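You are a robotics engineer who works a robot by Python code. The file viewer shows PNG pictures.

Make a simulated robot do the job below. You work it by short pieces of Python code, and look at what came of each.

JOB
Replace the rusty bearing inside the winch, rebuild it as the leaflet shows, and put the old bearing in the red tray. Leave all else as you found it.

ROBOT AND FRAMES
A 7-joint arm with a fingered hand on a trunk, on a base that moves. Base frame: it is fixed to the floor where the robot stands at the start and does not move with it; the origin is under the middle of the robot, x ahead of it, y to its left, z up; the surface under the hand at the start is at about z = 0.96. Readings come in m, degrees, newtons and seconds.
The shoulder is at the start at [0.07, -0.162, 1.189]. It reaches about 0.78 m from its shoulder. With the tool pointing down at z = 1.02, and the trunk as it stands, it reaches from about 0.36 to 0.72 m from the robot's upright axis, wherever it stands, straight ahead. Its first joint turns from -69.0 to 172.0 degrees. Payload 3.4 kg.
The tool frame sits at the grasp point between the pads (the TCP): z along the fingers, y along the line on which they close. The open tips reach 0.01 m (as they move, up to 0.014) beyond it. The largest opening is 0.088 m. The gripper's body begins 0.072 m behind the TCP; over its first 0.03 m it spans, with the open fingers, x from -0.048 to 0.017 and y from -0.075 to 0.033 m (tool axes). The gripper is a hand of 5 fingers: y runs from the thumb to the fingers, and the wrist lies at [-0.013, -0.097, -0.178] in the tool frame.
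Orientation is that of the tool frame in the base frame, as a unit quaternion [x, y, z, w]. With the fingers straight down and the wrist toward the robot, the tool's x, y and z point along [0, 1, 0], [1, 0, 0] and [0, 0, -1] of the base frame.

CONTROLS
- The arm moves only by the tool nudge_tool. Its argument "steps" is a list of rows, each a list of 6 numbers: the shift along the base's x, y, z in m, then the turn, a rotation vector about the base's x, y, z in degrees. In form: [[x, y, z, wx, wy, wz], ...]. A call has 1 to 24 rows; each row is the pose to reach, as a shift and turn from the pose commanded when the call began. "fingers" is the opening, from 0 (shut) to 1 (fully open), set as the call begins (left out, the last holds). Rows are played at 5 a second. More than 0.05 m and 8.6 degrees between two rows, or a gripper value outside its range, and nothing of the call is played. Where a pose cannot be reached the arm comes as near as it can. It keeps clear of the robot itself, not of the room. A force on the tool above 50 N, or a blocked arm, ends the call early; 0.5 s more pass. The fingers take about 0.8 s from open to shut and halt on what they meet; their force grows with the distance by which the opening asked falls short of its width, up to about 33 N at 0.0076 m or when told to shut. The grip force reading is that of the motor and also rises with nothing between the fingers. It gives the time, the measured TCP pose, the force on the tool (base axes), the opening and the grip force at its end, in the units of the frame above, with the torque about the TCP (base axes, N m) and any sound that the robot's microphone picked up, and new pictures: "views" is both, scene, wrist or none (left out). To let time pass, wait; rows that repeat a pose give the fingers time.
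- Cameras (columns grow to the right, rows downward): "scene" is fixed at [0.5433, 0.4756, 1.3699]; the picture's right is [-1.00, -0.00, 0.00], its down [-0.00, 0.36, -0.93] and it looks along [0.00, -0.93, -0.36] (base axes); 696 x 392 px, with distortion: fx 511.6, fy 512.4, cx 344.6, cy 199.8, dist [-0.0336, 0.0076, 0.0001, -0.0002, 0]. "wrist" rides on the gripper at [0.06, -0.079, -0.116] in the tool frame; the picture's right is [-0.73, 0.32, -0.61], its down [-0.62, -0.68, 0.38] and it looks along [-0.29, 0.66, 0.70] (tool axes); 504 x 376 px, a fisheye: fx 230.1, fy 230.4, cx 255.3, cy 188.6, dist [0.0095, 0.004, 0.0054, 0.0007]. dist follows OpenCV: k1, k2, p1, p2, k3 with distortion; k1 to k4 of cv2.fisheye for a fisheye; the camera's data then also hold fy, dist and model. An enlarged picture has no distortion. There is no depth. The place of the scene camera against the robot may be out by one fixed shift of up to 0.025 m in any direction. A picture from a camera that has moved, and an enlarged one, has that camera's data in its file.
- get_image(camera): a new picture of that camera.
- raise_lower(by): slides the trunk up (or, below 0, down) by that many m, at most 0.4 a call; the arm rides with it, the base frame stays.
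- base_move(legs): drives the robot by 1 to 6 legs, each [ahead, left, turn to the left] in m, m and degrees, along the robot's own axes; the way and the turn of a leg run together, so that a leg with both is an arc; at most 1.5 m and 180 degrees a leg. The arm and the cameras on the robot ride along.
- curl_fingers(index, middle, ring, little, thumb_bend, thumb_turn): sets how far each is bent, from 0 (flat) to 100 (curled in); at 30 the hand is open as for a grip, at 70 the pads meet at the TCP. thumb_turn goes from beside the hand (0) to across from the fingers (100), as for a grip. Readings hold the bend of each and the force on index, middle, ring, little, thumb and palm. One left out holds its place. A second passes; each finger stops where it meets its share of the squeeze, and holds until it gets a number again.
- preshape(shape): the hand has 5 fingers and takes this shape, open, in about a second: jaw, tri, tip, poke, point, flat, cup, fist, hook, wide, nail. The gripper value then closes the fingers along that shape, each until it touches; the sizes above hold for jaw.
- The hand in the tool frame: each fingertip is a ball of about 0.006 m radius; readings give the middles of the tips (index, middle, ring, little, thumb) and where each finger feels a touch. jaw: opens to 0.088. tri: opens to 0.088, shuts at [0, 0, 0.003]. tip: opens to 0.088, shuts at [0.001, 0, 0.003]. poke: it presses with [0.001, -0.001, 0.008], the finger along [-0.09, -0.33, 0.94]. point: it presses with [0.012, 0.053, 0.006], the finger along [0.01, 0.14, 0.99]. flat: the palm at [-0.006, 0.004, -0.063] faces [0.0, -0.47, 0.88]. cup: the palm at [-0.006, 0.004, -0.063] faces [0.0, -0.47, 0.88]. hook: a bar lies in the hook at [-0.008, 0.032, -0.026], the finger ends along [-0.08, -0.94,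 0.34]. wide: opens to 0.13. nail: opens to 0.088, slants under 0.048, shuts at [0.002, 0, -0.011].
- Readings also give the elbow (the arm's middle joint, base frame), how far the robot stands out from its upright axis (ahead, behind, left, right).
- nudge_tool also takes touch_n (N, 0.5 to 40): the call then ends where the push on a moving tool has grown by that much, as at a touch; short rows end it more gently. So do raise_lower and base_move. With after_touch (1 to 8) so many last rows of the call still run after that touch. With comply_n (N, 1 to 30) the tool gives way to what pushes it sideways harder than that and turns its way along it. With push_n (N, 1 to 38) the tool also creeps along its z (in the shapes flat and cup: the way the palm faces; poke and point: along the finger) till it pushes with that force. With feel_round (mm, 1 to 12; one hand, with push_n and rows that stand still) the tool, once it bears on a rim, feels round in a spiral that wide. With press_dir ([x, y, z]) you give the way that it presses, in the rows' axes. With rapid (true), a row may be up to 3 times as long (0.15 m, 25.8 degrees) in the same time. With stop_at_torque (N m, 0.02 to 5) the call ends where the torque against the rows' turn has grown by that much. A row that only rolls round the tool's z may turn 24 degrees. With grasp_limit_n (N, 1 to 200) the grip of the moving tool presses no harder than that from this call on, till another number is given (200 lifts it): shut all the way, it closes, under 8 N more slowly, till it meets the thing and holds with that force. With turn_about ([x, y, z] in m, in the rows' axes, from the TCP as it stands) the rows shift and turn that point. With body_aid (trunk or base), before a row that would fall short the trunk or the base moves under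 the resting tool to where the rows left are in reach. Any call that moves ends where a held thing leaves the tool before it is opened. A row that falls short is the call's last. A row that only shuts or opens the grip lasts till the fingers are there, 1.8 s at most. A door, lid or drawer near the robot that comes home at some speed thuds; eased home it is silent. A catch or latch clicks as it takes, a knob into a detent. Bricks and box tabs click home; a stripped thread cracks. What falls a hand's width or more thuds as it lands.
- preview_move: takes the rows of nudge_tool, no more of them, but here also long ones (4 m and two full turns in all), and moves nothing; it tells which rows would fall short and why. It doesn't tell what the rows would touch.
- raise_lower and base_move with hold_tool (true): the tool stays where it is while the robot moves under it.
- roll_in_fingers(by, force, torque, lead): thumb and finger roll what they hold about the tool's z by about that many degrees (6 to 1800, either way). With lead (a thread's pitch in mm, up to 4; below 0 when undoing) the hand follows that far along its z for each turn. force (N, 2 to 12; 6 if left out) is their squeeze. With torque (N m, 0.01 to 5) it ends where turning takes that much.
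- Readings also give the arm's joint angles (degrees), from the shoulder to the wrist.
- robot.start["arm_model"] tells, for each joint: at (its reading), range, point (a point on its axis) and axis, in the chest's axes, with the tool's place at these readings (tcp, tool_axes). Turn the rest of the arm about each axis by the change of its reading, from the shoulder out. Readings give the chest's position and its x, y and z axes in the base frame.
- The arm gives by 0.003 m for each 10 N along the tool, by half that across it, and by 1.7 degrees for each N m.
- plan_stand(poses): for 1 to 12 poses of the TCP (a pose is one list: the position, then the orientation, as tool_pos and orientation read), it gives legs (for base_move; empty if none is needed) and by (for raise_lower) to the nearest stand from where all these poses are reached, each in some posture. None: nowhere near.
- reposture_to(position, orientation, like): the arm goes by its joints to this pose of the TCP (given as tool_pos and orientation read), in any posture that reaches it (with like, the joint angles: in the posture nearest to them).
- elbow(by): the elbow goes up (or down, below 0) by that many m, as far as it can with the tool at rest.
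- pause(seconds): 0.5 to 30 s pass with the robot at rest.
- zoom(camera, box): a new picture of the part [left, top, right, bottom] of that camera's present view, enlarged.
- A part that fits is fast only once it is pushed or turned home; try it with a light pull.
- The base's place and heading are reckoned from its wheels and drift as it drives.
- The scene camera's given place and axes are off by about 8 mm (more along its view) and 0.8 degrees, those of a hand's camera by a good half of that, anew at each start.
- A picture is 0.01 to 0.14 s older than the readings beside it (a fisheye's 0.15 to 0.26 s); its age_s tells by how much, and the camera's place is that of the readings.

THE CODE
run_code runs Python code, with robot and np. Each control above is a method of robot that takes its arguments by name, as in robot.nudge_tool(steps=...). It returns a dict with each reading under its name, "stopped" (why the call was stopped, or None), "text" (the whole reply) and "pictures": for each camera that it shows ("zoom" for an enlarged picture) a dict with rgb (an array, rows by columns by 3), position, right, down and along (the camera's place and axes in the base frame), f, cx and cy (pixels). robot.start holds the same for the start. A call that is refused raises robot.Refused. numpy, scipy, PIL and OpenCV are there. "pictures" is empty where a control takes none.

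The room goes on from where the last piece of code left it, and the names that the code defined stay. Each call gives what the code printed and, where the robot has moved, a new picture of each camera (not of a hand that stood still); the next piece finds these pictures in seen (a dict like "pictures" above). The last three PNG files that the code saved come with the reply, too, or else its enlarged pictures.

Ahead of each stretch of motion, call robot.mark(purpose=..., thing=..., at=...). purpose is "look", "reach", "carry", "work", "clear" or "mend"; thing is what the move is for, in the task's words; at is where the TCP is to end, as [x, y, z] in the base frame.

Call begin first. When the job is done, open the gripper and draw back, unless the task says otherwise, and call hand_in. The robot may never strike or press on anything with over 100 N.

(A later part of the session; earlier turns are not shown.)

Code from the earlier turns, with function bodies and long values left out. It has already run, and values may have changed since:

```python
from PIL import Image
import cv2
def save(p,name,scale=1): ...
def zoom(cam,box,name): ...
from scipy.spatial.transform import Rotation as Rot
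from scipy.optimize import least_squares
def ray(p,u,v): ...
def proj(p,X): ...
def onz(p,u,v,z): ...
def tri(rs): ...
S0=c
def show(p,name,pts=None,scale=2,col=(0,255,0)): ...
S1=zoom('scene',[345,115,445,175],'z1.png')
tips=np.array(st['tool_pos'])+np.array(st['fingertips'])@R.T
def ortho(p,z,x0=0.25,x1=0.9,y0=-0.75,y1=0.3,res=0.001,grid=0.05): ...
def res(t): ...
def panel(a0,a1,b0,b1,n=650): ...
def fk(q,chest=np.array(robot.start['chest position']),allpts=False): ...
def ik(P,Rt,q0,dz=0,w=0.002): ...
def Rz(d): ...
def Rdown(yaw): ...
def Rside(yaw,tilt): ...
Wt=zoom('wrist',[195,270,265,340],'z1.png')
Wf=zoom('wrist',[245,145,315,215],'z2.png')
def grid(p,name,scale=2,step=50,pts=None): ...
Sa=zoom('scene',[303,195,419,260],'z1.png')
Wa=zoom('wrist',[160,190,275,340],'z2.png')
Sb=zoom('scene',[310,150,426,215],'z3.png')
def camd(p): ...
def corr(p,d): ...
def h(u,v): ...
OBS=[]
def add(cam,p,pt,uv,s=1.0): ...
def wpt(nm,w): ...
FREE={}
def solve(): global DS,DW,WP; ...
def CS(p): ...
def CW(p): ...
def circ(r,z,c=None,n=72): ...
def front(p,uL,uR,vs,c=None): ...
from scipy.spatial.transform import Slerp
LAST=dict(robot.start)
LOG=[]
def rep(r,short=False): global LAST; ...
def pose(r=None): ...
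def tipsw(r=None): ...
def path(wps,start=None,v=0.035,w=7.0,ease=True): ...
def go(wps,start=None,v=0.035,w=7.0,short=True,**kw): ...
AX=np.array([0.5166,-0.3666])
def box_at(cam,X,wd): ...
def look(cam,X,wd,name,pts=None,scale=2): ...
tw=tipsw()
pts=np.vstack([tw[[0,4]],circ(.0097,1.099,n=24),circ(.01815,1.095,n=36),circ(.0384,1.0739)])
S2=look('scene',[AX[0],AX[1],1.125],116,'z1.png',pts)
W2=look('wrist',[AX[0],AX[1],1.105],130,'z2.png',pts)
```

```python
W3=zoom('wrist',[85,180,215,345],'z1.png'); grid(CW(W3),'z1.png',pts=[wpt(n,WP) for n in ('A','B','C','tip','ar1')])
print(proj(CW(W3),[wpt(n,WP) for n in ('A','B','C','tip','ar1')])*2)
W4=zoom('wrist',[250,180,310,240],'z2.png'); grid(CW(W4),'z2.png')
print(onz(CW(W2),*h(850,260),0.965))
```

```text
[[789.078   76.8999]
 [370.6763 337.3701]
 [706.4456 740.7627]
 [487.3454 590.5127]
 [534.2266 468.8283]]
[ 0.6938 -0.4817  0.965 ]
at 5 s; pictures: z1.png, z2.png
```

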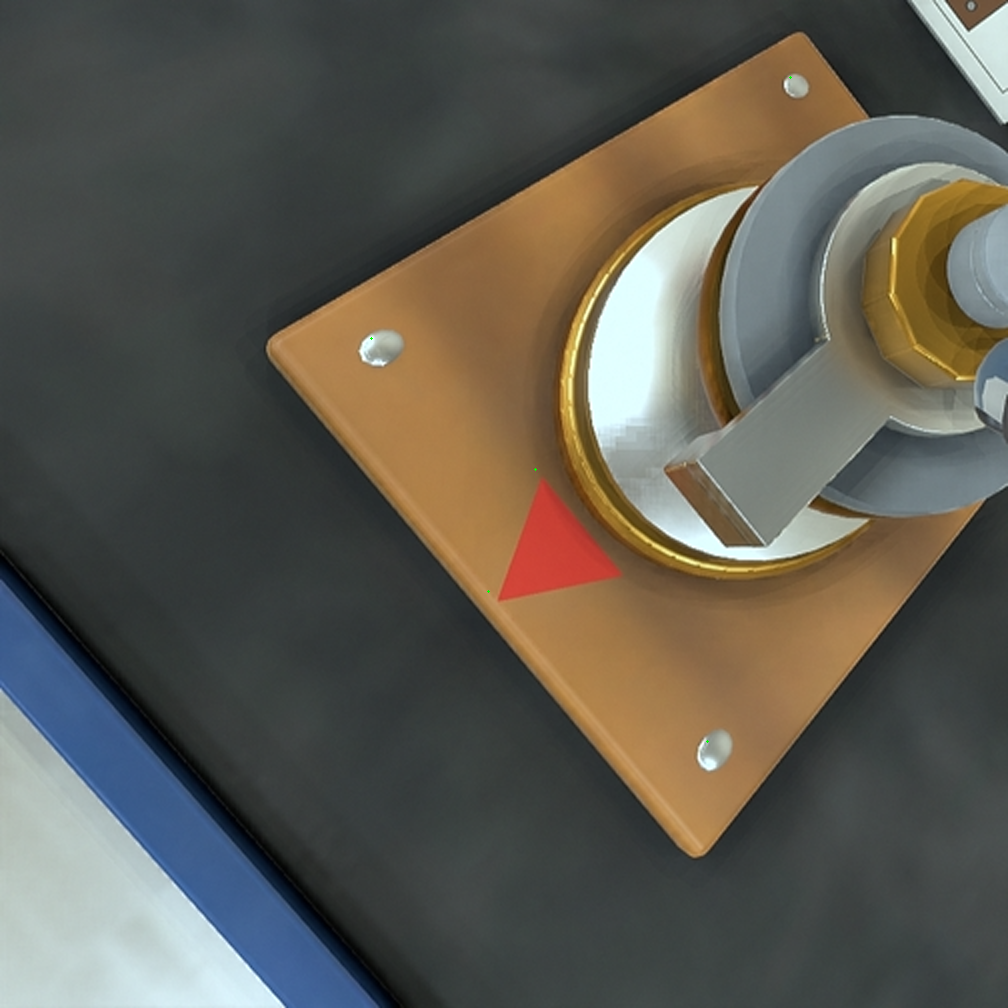

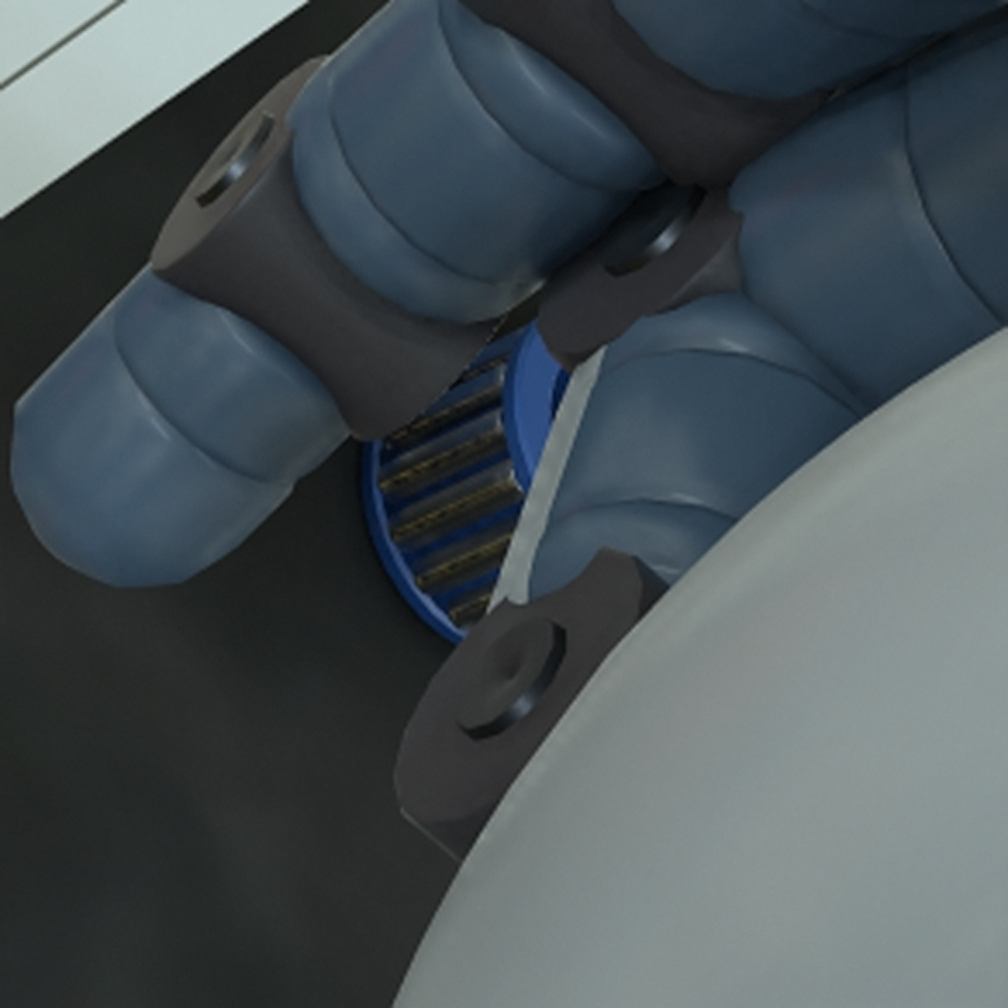

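```python
for nm,uv in [('A',(796,85.5)),('B',(381,348)),('C',(714.5,750)),('tip',(497,601)),('ar1',(542,477)),('ar2',(621,575))]: add('w',W3,nm,h(*uv),1.0)
add('s',Sa,'ar2',h(1088,396),1.0)
add('s',S2,tw[0],h(537,384),2); add('s',S2,tw[4],h(890,375),2.5)
add('w',W2,tw[0],h(730,237),3); add('w',W4,tw[0],h(135,462),6); add('w',W2,tw[4],h(545,650),6)
FREE['capt']=np.array([.5166,-.3666,1.116]); add('w',W2,'capt',h(592,450),1.5); add('s',S2,'capt',h(699,470),2)
FREE['armc']=np.array([.47,-.34,1.08]); add('w',W2,'armc',h(20,794),1.5); add('s',S2,'armc',h(1030,741),1.5); add('w',W3,'armc',h(697,460),1.5)
FREE['armd']=np.array([.47,-.36,1.08]); add('w',W2,'armd',h(138,935),1.5); add('s',S2,'armd',h(1058,703),1.5); add('w',W3,'armd',h(767,544),1.5)
solve(); print(FREE)
print('cap',front(S2,631,768,[512,594]))
print('nut',front(S2,571,823,[639,722]))
```

```text
DS [-0.0112  0.0126  0.0008] [0.1132 0.4288 0.5434] 
DW [ 0.001  -0.0034  0.0034] [-0.8098  0.7762  0.2596] 
WP [  0.517   -0.3698   0.974  -18.7212   0.06     0.0723   0.0525   0.0149] 
sd [0.0005 0.001  0.0007 0.2049]
res [ 0.  -0.1  0.3 -1.1  0.6 -1.3  0.5 -0.7 -0.3  1.6 -0.5  0.9  0.4  0.2  1.2  1.   0.7  0.2 -0.   0.9 -0.6  1.   2.1  0.7 -0.6 -0.9 -1.9  1.4  0.1
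  0.2 -0.3  2.3  2.2 -0.4 -0.4 -1.2 -0.6 -0.6  0.4 -0.7  0.  -0.5 -0.5 -0.4  0.4 -0.6 -0.1  1.5 -0.3  0.1 -0.8 -1.  -0.2 -1.8 -0.1 -2.3  1.1  0.2
  0.1 -0.1  0.2  0.1 -0.1  0.1 -0.3 -0.1 -0.1 -0.  -0.3  0.  -0.5 -0.1  0.2  0.3]
{'capt': array([ 0.5168, -0.3683,  1.1133]), 'armc': array([ 0.4709, -0.3437,  1.0803]), 'armd': array([ 0.4654, -0.3603,  1.0805])}
cap ('dia 0.0198', array([ 0.5166, -0.3698]), [np.float64(1.1096), np.float64(1.0974)])
nut ('dia 0.0368', array([ 0.5168, -0.3698]), [np.float64(1.0933), np.float64(1.081)])
at 5 s; pictures: none, as the robot has not moved
```

```python
AX=np.array([0.5169,-0.3688])
go([([AX[0],AX[1],1.1075],Rdown(0))],v=0.012)
Z6=[0,0,0,0,0,0]
r=rep(robot.nudge_tool(steps=[Z6]*2,fingers=0.0,grasp_limit_n=6))
tw=tipsw(); print(tw[[0,4]])
S3=look('scene',[AX[0],AX[1],1.11],116,'z1.png',tw[[0,4]])
W5=look('wrist',[AX[0],AX[1],1.105],90,'z2.png',tw[[0,4]])
```

```text
t 5.9 pos [0.5173, -0.3686, 1.1067] F [-0.6, 1.6, -0.1] T [-0.01, 0.04, 0.03] w 0.0357 ff [0.0, 0.0, 0.1, 0.1, 0.0, 0.1] stop None
time: 7.9
tool_pos: [0.5175, -0.3679, 1.1064]
orientation: [0.707, 0.707, 0.0, -0.001]
ft_force: [0.7, -1.1, -0.5]
mean force: [0.66, -0.03, 0.11]
torque: [0.01, -0.01, 0.03]
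gripper_width: 0.0136
gripper_force: 6.2
shape: tip
bend: [63.0, 98.0, 99.0, 100.0, 63.0, 100.0]
finger forces: [6.6, 0.0, 0.0, 0.1, 5.2, 0.1]
fingertips: [[0.0009, 0.012, 0.0041], [-0.0067, -0.0024, -0.0462], [-0.0207, -0.0057, -0.0519], [-0.0305, -0.0073, -0.0563], [-0.0002, -0.0142, 0.0019]]
touch: [[-0.0001, 0.0094, 0.0032], -, -, -, [0.0009, -0.0096, 0.0006]]
joint angles: [89.6, 76.7, -90.1, 100.2, 73.0, -56.0, 28.7]
elbow: [0.1678, -0.4549, 1.2867]
joints allow a turn about the tool's z of: [80.0, -70.0]
trunk travel left (down, up): [-0.775, 0.165]
robot x, y, heading: [0.0006, -0.0028, -0.2]
stands out: [0.553, 0.261, 0.261, 0.519]
chest position: [0.001, -0.0029, 1.2884]
chest axes: [[1.0, 0.0, -0.0009], [0.0, 1.0, 0.0025], [0.0009, -0.0025, 1.0]]
[[ 0.5295 -0.367   1.1023]
 [ 0.5033 -0.3681  1.1045]]
at 8 s; pictures: scene, wrist, z1.png, z2.png
```

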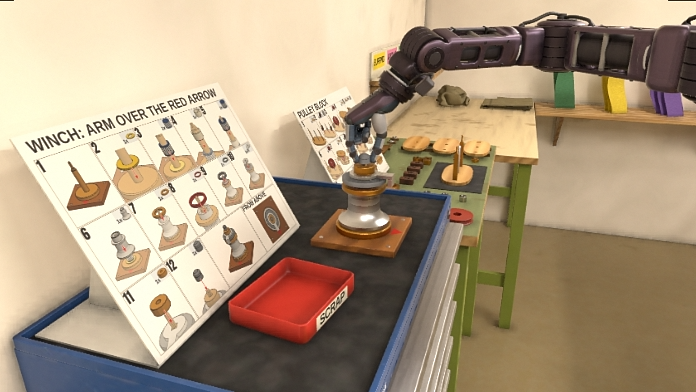

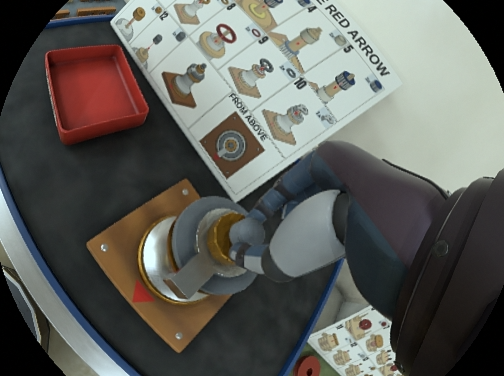

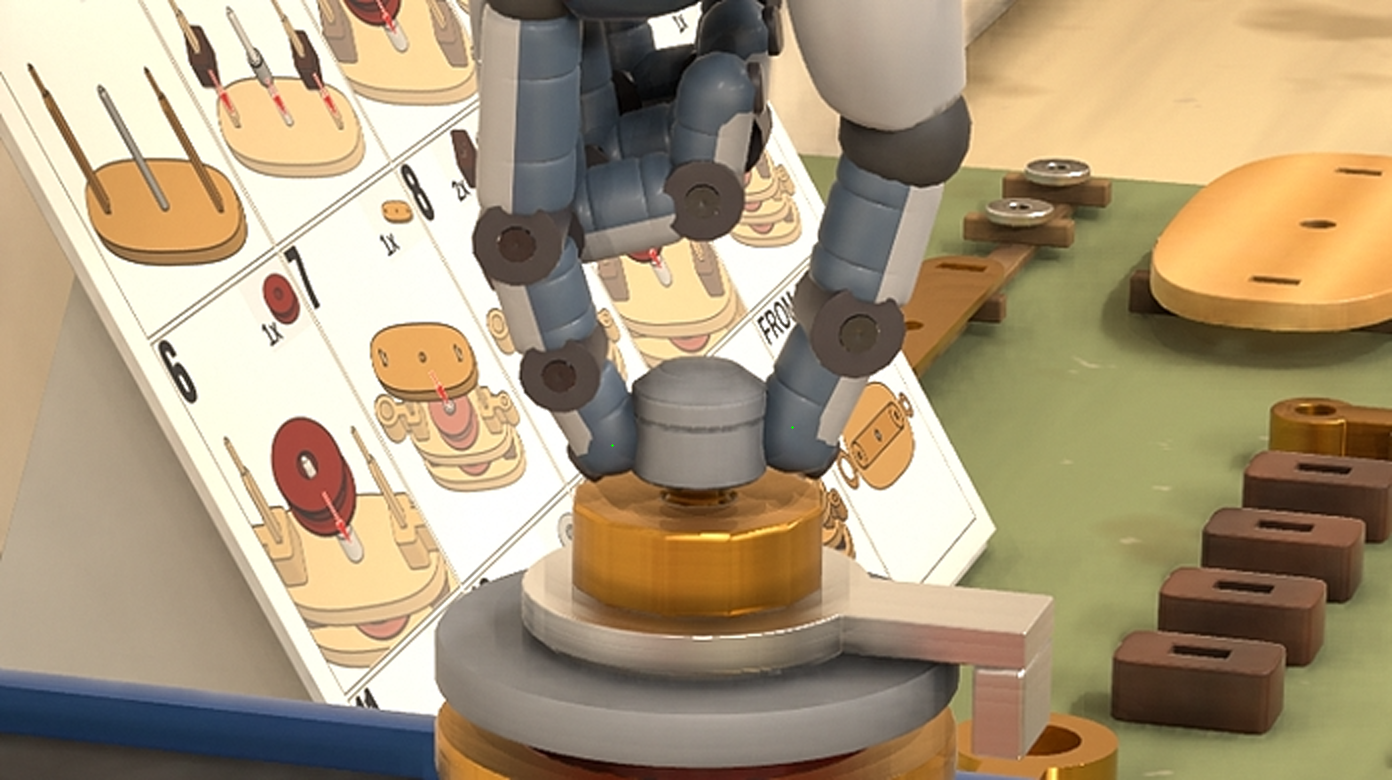

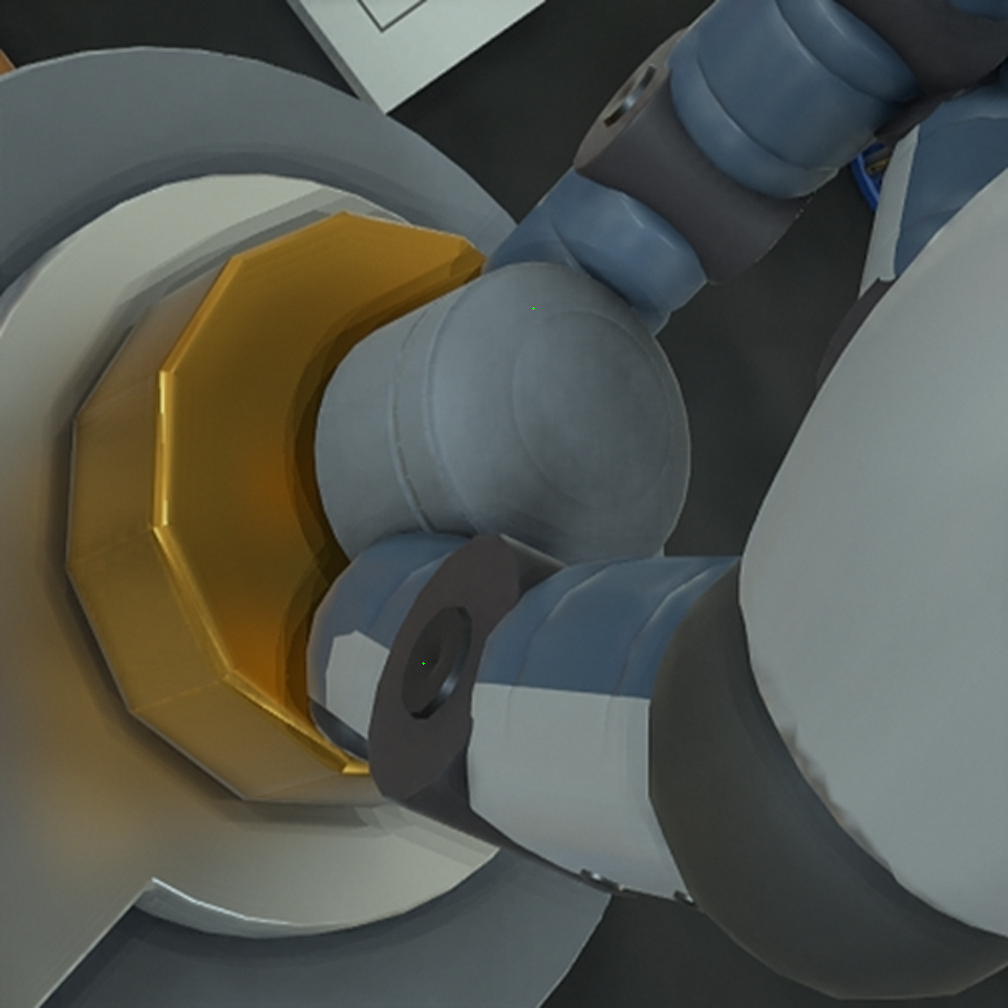

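```python
robot.mark(purpose='work',thing='cap of the winch',at=[0.517,-0.368,1.128])
CAP_SEAT=pose()[0].copy()
rows=[Z6,Z6]+[[0,0,z,0,0,0] for z in (0.001,0.002,0.003,0.004,0.005,0.006,0.008,0.011,0.015,0.021)]
r=rep(robot.nudge_tool(steps=rows,fingers=0.0,grasp_limit_n=15,touch_n=11))
S3=look('scene',[AX[0],AX[1],1.11],116,'z1.png')
```

```text
time: 10.8
tool_pos: [0.5169, -0.367, 1.1284]
orientation: [0.707, 0.707, 0.0, -0.001]
ft_force: [0.7, -0.3, -0.2]
torque: [0.02, -0.01, 0.02]
gripper_width: 0.0112
gripper_force: 15.3
shape: tip
bend: [63.0, 100.0, 100.0, 100.0, 63.0, 100.0]
finger forces: [14.4, 0.1, 0.0, 0.0, 14.4, 0.0]
fingertips: [[0.0007, 0.0122, 0.0042], [-0.0072, -0.0018, -0.0491], [-0.0211, -0.0028, -0.0547], [-0.0309, -0.0053, -0.0596], [-0.0003, -0.0136, 0.0019]]
touch: [[0.0006, 0.0088, 0.0035], -, -, -, [0.0013, -0.0088, 0.0018]]
joint angles: [91.6, 76.7, -88.3, 100.1, 74.8, -59.6, 27.4]
elbow: [0.169, -0.4561, 1.2937]
joints allow a turn about the tool's z of: [40.0, -70.0]
trunk travel left (down, up): [-0.775, 0.165]
robot x, y, heading: [0.0006, -0.0028, -0.2]
stands out: [0.553, 0.261, 0.261, 0.519]
chest position: [0.0009, -0.0029, 1.2889]
chest axes: [[1.0, 0.0, -0.0004], [0.0, 1.0, 0.0024], [0.0004, -0.0024, 1.0]]
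heard: pop
at 11 s; pictures: scene, wrist, z1.png
```

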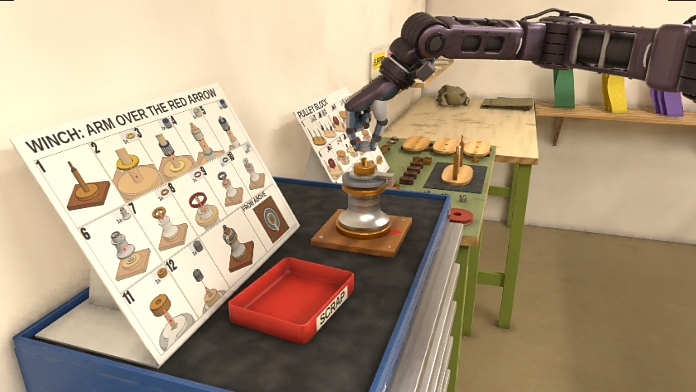

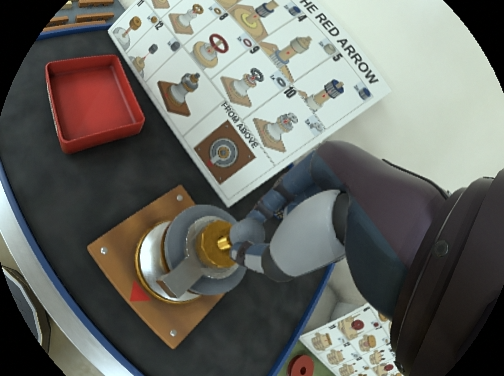

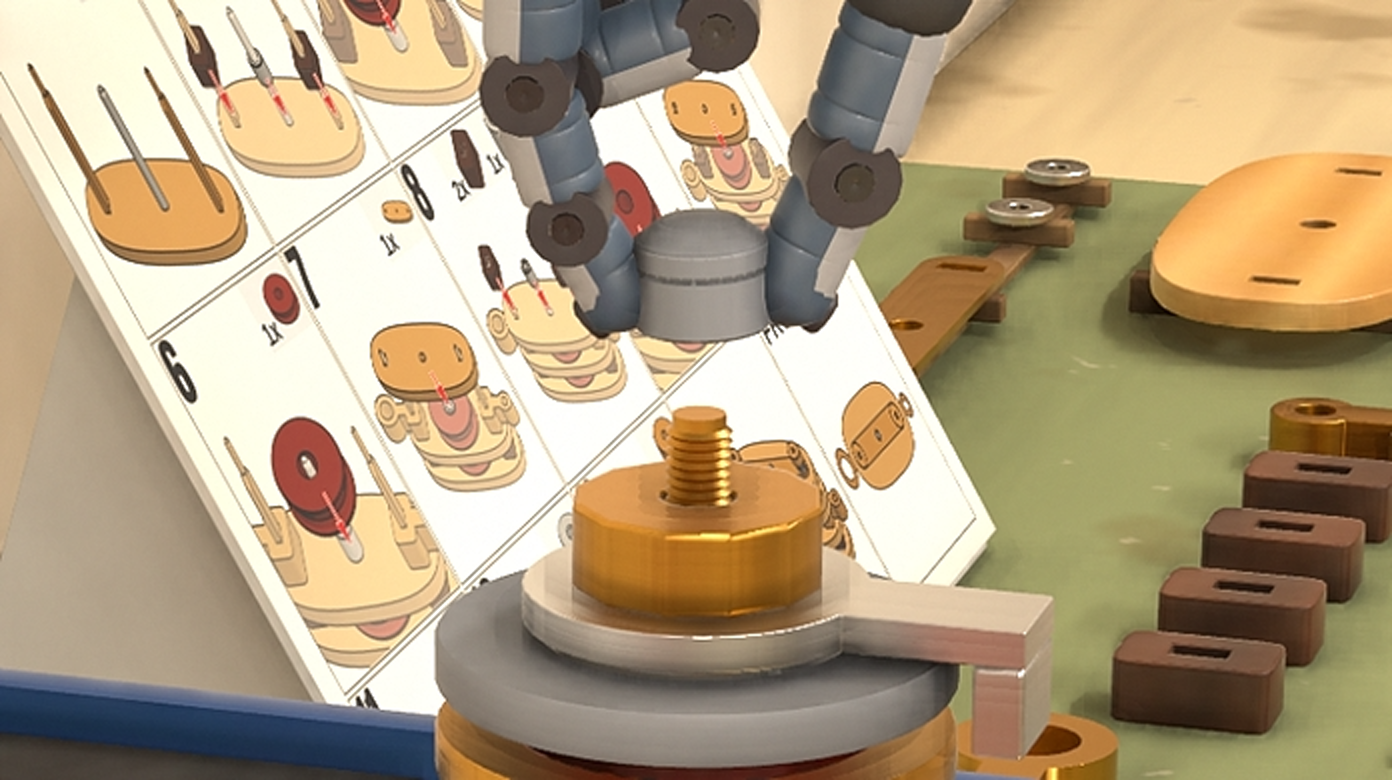

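```python
YAW=WP[3]
def cart(a,b,z): return np.r_[AX,0]+Rz(YAW)@np.array([a,b,z])
def tocart(X): return Rz(-YAW)@(np.array(X)-np.r_[AX,0])
def orthoc(p,z,a0=-0.18,a1=0.3,b0=-0.3,b1=0.45,res=0.0006):
    A,B=np.meshgrid(np.arange(a1,a0,-res),np.arange(b1,b0,-res),indexing='ij')
    P=np.r_[AX,0]+np.stack([A.ravel(),B.ravel(),np.full(A.size,z)],1)@Rz(YAW).T
    uv=proj(p,P).astype(np.float32)
    im=cv2.remap(np.ascontiguousarray(p['rgb'].astype(np.uint8)),uv[:,0].reshape(A.shape),uv[:,1].reshape(A.shape),cv2.INTER_LINEAR)
    for ga in np.arange(-0.3,0.5,0.05):
        r_=int(round((a1-ga)/res)); cv2.putText(im,'%.2f'%ga,(2,r_+4),0,0.4,(0,255,0),1)
        for gb in np.arange(-0.5,0.6,0.05):
            cc=int(round((b1-gb)/res)); cv2.circle(im,(cc,r_),1,(0,255,0),-1); cv2.putText(im,'%.2f'%gb,(cc-16,12),0,0.35,(0,255,0),1)
    return im
Image.fromarray(orthoc(CS(seen['scene']),0.961)).save('o1.png')
Image.fromarray(orthoc(CW(seen['wrist']),0.961)).save('o2.png')
print('stud',front(S3,666,733,[412,505]),'nut',front(S3,572,822,[534,617]))
print('rim', tocart(tri([ray(CS(S0),661,158)]*1+[(np.array([0,0,0.98]),np.array([1,0,0.]))])[0]), [tocart(onz(CS(S0),661,158,z)) for z in (.97,.98,.99)])
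```

```text
stud ('dia 0.0098', array([ 0.5166, -0.3698]), [np.float64(1.1078), np.float64(1.0937)]) nut ('dia 0.0370', array([ 0.5168, -0.3698]), [np.float64(1.0935), np.float64(1.081)])
rim [-0.1881  0.2913  1.0657] [array([-0.1259, -0.2267,  0.97  ]), array([-0.1287, -0.1998,  0.98  ]), array([-0.1316, -0.1729,  0.99  ])]
at 11 s; pictures: o1.png, o2.png
```

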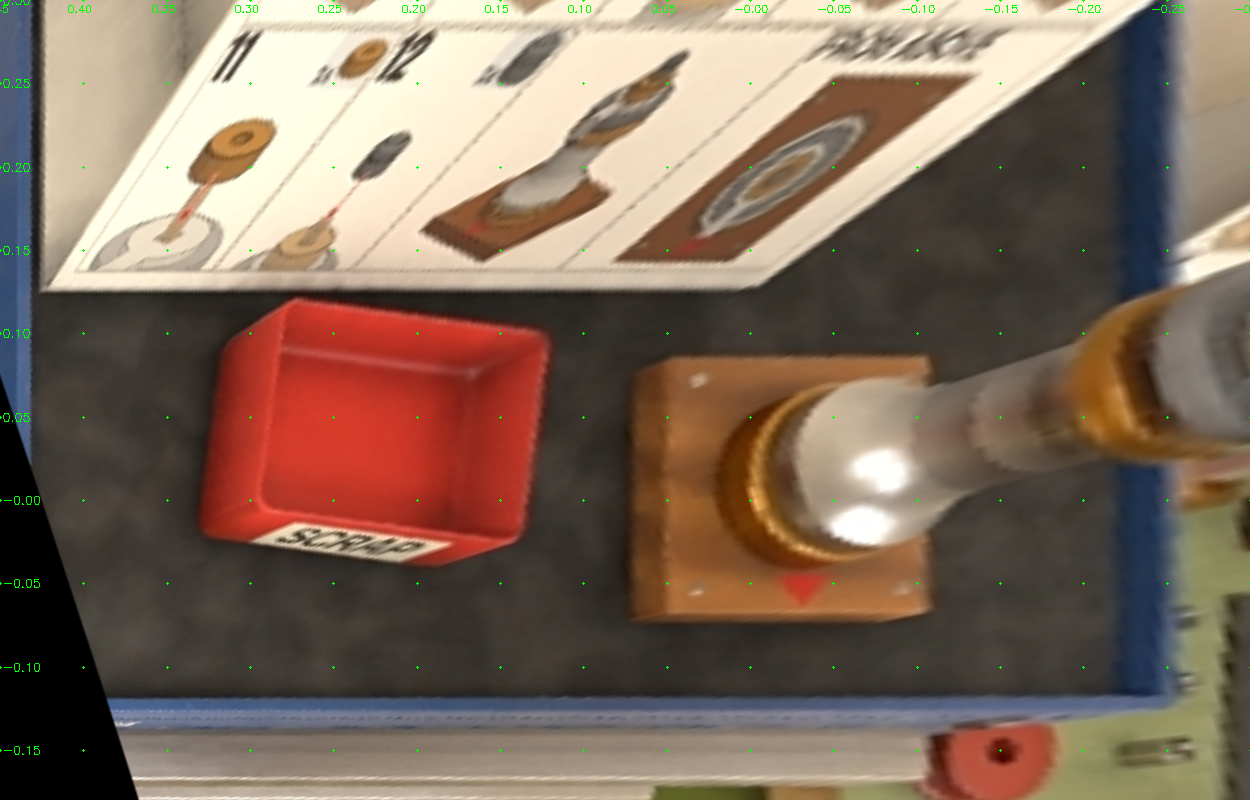

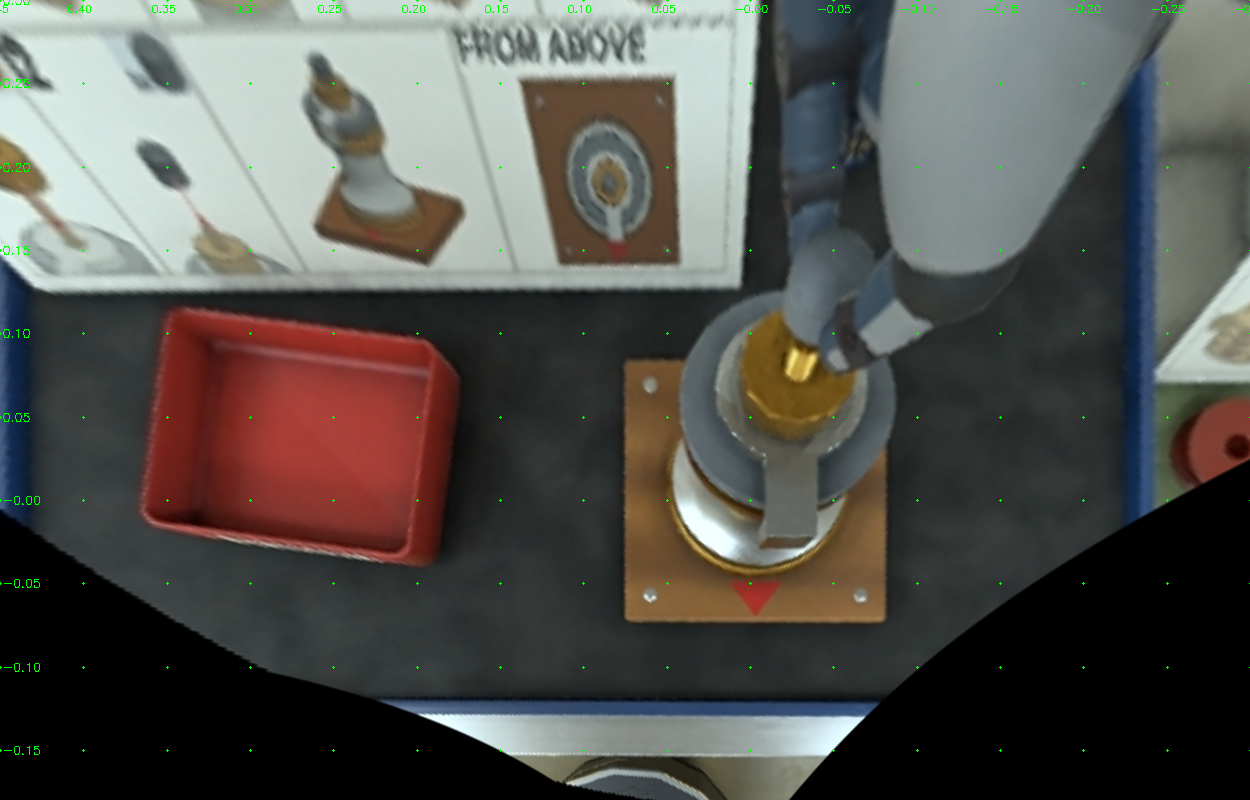

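```python
Pcap=cart(0.04,0.12,0.971)
robot.mark(purpose='carry',thing='cap of the winch',at=[float(x) for x in Pcap])
Rc=Rdown(-18)
go([(cart(0.02,0.07,1.125),Rdown(-12)),(cart(0.037,0.112,1.085),Rc),(cart(0.04,0.12,1.04),Rc),(cart(0.04,0.12,0.982),Rc,0.025)],v=0.035)
r=rep(robot.nudge_tool(steps=[[0,0,-0.003*i,0,0,0] for i in range(1,7)],touch_n=2.5))
Sx=look('scene',pose()[0],116,'z1.png')
```

```text
t 13.0 pos [0.5927, -0.268, 0.9824] F [-0.3, 0.6, 0.6] T [-0.01, 0.0, -0.02] w 0.0117 ff [14.8, 0.0, 0.0, 0.0, 14.7, 0.0] stop None
time: 14.7
tool_pos: [0.5932, -0.2673, 0.9705]
orientation: [0.809, 0.588, 0.001, 0.001]
ft_force: [-0.3, 0.3, 0.2]
torque: [0.01, 0.0, -0.02]
gripper_width: 0.0117
gripper_force: 14.8
shape: tip
bend: [64.0, 100.0, 100.0, 100.0, 63.0, 100.0]
finger forces: [14.5, 0.0, 0.1, 0.1, 14.4, 0.1]
fingertips: [[0.003, 0.0122, 0.0044], [-0.0072, -0.0018, -0.0491], [-0.0211, -0.0028, -0.0547], [-0.0309, -0.0053, -0.0596], [0.0031, -0.013, 0.0014]]
touch: [[0.0029, 0.0091, 0.0029], -, -, -, [0.0033, -0.0098, 0.0021]]
joint angles: [76.5, 49.6, -97.5, 86.1, 44.3, -55.5, 73.8]
elbow: [0.2847, -0.3801, 1.2342]
joints allow a turn about the tool's z of: [80.0, -30.0]
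trunk travel left (down, up): [-0.776, 0.164]
robot x, y, heading: [0.0006, -0.0028, -0.2]
stands out: [0.629, 0.261, 0.261, 0.448]
chest position: [0.0008, -0.0024, 1.29]
chest axes: [[1.0, 0.0, -0.0009], [0.0, 1.0, 0.0019], [0.0009, -0.0019, 1.0]]
stopped in row 6: the force on the tool changed by as much as was asked; the commanded pose now lies on the row's line, as far along as the tool got
at 15 s; pictures: scene, wrist, z1.png
```

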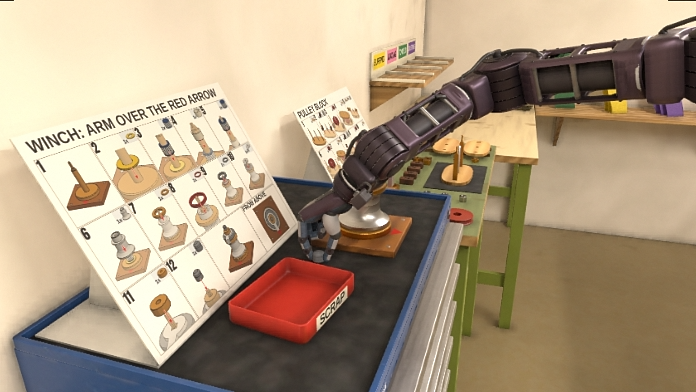

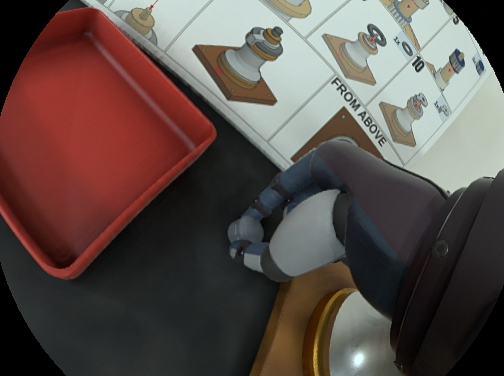

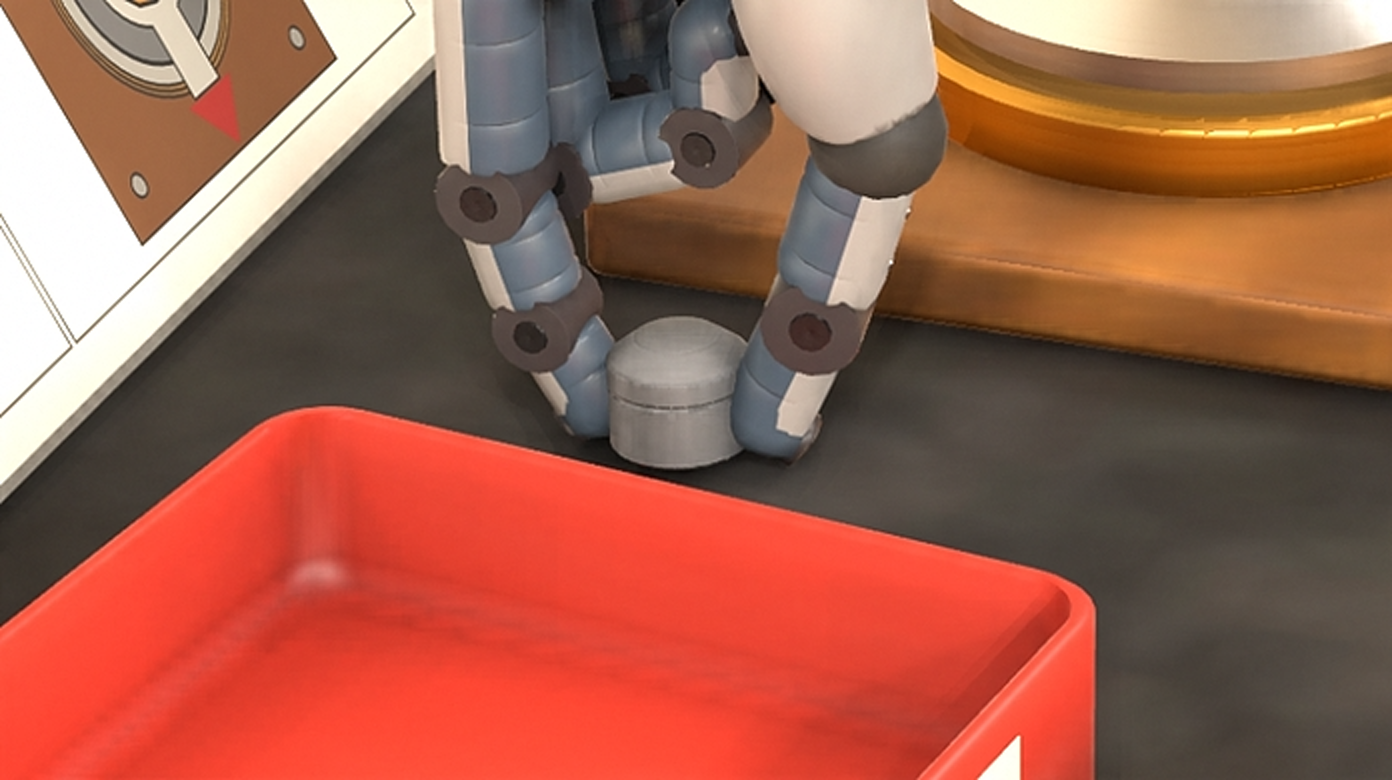

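```python
CAP_PUT=(pose()[0].copy(),pose()[1].copy(),tipsw()[[0,4]].mean(0))
robot.mark(purpose='clear',thing='cap of the winch',at=[float(x) for x in cart(0.04,0.12,1.02)])
P,R_=pose()
rows=[[0,0,0.0005,0,0,0],[0,0,0.001,0,0,0]]+path([(P+[0,0,0.05],None)],v=0.025)
rep(robot.nudge_tool(steps=rows,fingers=0.4),True)
Wc=look('wrist',Pcap,90,'z3.png')
robot.mark(purpose='reach',thing='brass nut of the winch',at=[AX[0],AX[1],1.0925])
AX=np.array([0.5170,-0.3680])
go([(cart(0.037,0.112,1.085),Rc),(cart(0.022,0.075,1.125),Rdown(-12)),(cart(0.004,0.015,1.13),Rdown(-2)),([AX[0],AX[1],1.118],Rdown(0),0.02),([AX[0],AX[1],1.0925],Rdown(0),0.015)],fingers=0.6,short=False)
tw=tipsw(); print(tw[[0,4]],tw[[0,4]].mean(0))
S3=look('scene',[AX[0],AX[1],1.11],116,'z1.png',tw[[0,4]])
W5=look('wrist',[AX[0],AX[1],1.09],120,'z2.png',np.vstack([tw[[0,4]],circ(.0185,1.0935,AX),circ(.0045,1.107,AX,12)]))
```

```text
t 16.9 pos [0.5928, -0.2695, 1.0209] F [-1.0, -0.1, -0.6] T [-0.03, 0.0, 0.01] w 0.0356 ff [0.1, 0.0, 0.0, 0.1, 0.0, 0.1] stop None
time: 19.0
tool_pos: [0.5169, -0.3673, 1.0918]
orientation: [0.707, 0.707, 0.002, 0.003]
ft_force: [0.2, 0.0, -0.2]
torque: [-0.01, 0.0, -0.01]
gripper_width: 0.0515
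gripper_force: 0.1
shape: tip
bend: [46.0, 93.0, 95.0, 96.0, 47.0, 99.0]
finger forces: [0.1, 0.0, 0.1, 0.1, 0.1, 0.1]
fingertips: [[0.0001, 0.0314, 0.0031], [-0.0071, -0.003, -0.0404], [-0.0211, -0.006, -0.0465], [-0.0313, -0.0069, -0.0513], [0.0002, -0.0332, 0.0031]]
joint angles: [86.4, 76.6, -90.1, 100.1, 70.8, -53.0, 30.0]
elbow: [0.1732, -0.4584, 1.2858]
joints allow a turn about the tool's z of: [90.0, -80.0]
trunk travel left (down, up): [-0.776, 0.164]
robot x, y, heading: [0.0006, -0.0028, -0.2]
stands out: [0.565, 0.261, 0.261, 0.519]
chest position: [0.0004, -0.0038, 1.2927]
chest axes: [[1.0, 0.0, -0.0005], [0.0, 1.0, 0.0024], [0.0005, -0.0024, 1.0]]
[[ 0.5483 -0.3672  1.0889]
 [ 0.4837 -0.3671  1.0885]] [ 0.516  -0.3672  1.0887]
at 19 s; pictures: scene, wrist, z3.png, z1.png, z2.png
```

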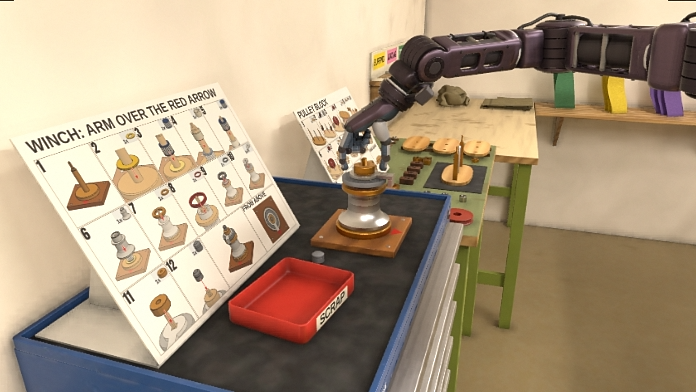

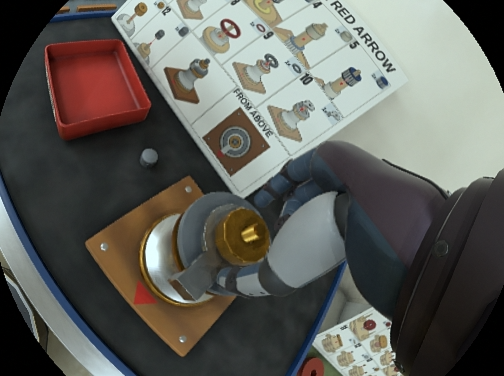

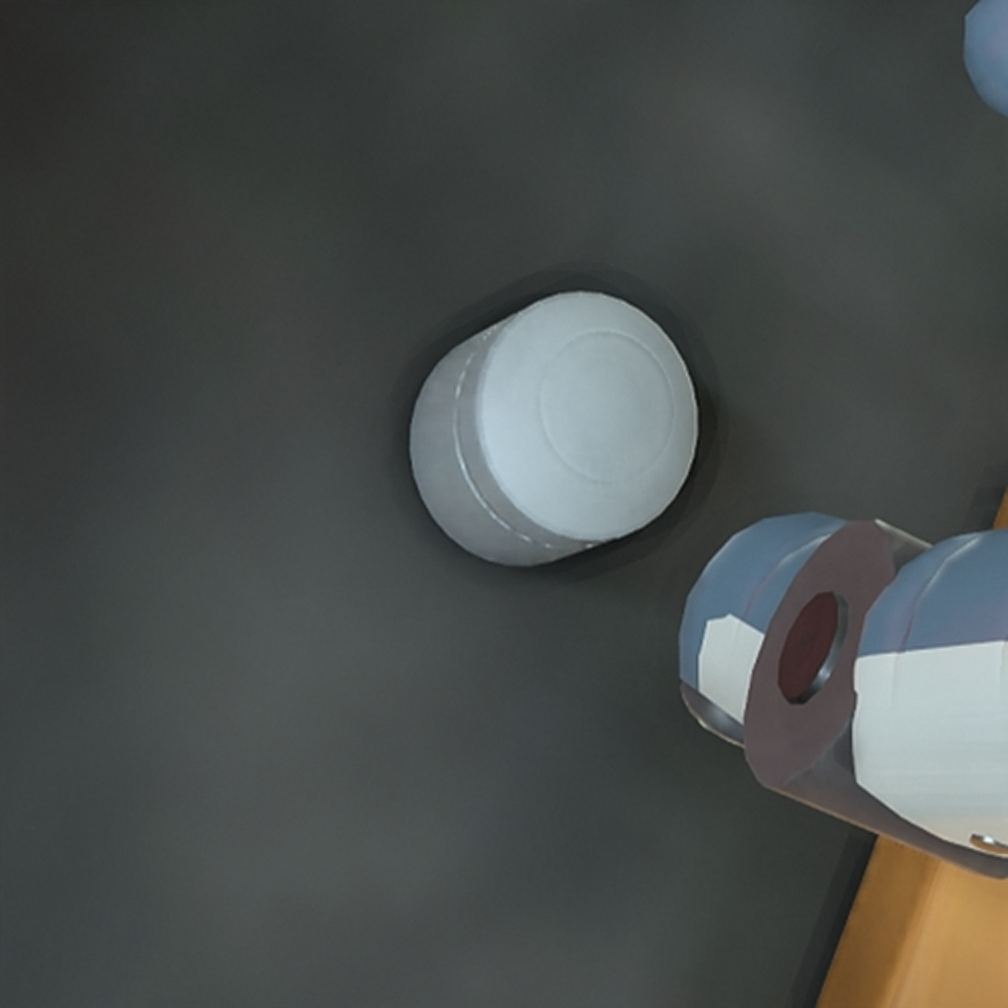

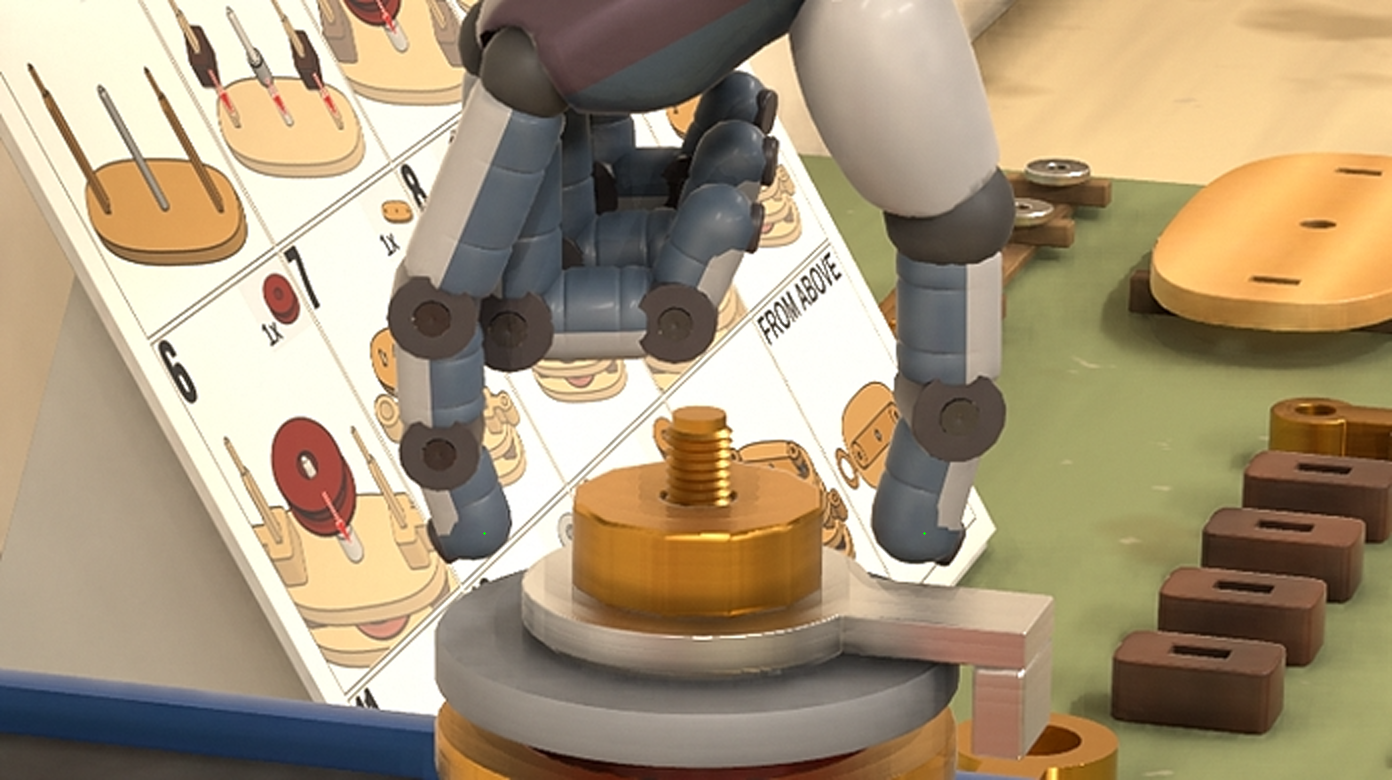

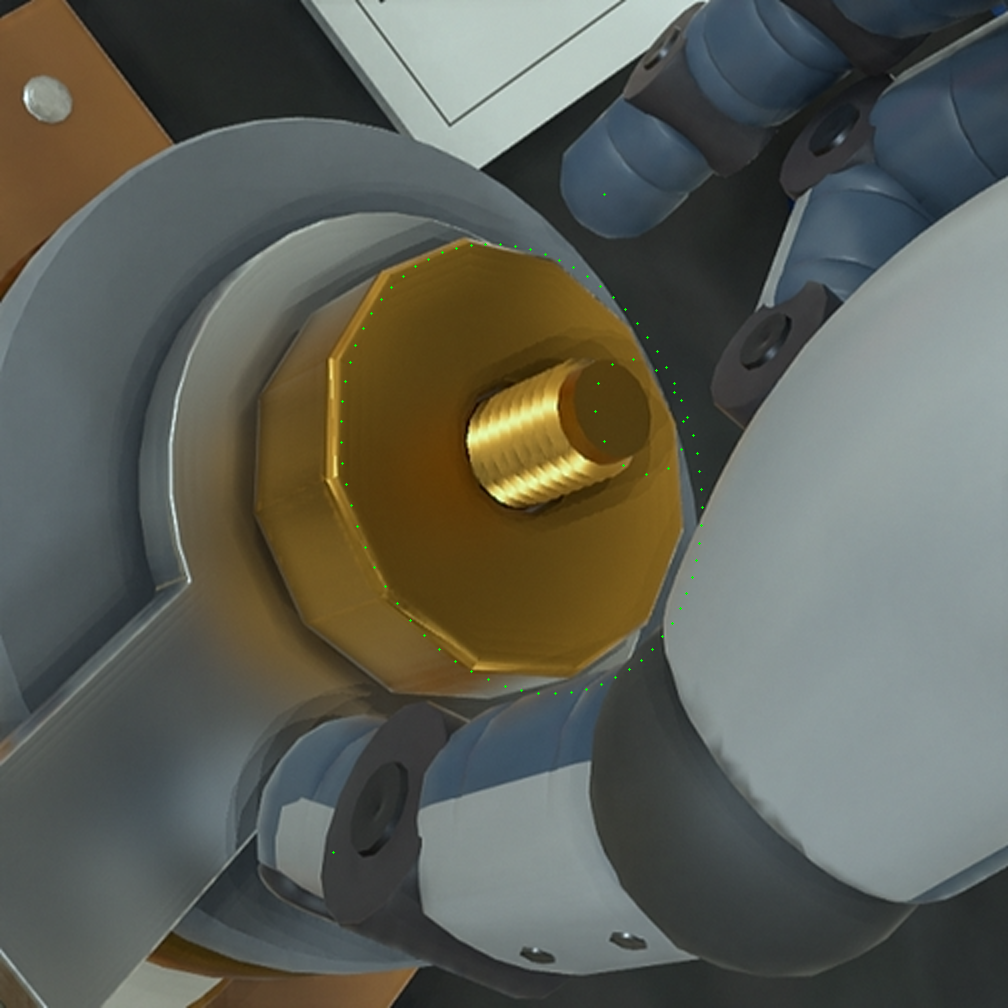

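```python
Sp=look('scene',[AX[0],AX[1],1.10],40,'z1.png')
Wp=look('wrist',[AX[0],AX[1],1.10],36,'z2.png')
g=Sp['rgb'].astype(float).mean(2)
u,v=proj(CS(Sp),[[AX[0],AX[1]+.0045,1.094],[AX[0],AX[1]+.0045,1.107]]).T
print(u,v)
for du in (-20,0,20,30):
    col=g[int(v[1]):int(v[0]),int(u[0])+du-3:int(u[0])+du+4].mean(1); col=col-np.convolve(col,np.ones(17)/17,'same'); col=col[8:-8]
    ps=np.linspace(8,30,300); sp=[abs((col*np.exp(2j*np.pi*np.arange(len(col))/p)).sum()) for p in ps]
    print(ps[np.argmax(sp)]/(v[0]-v[1])*13,'mm')
```

```text
[351.2194 352.1196] [260.3747 148.9915]
1.448974678913503 mm
1.4403870057087353 mm
1.5090883913468756 mm
1.5090883913468756 mm
at 19 s; pictures: z1.png, z2.png
```

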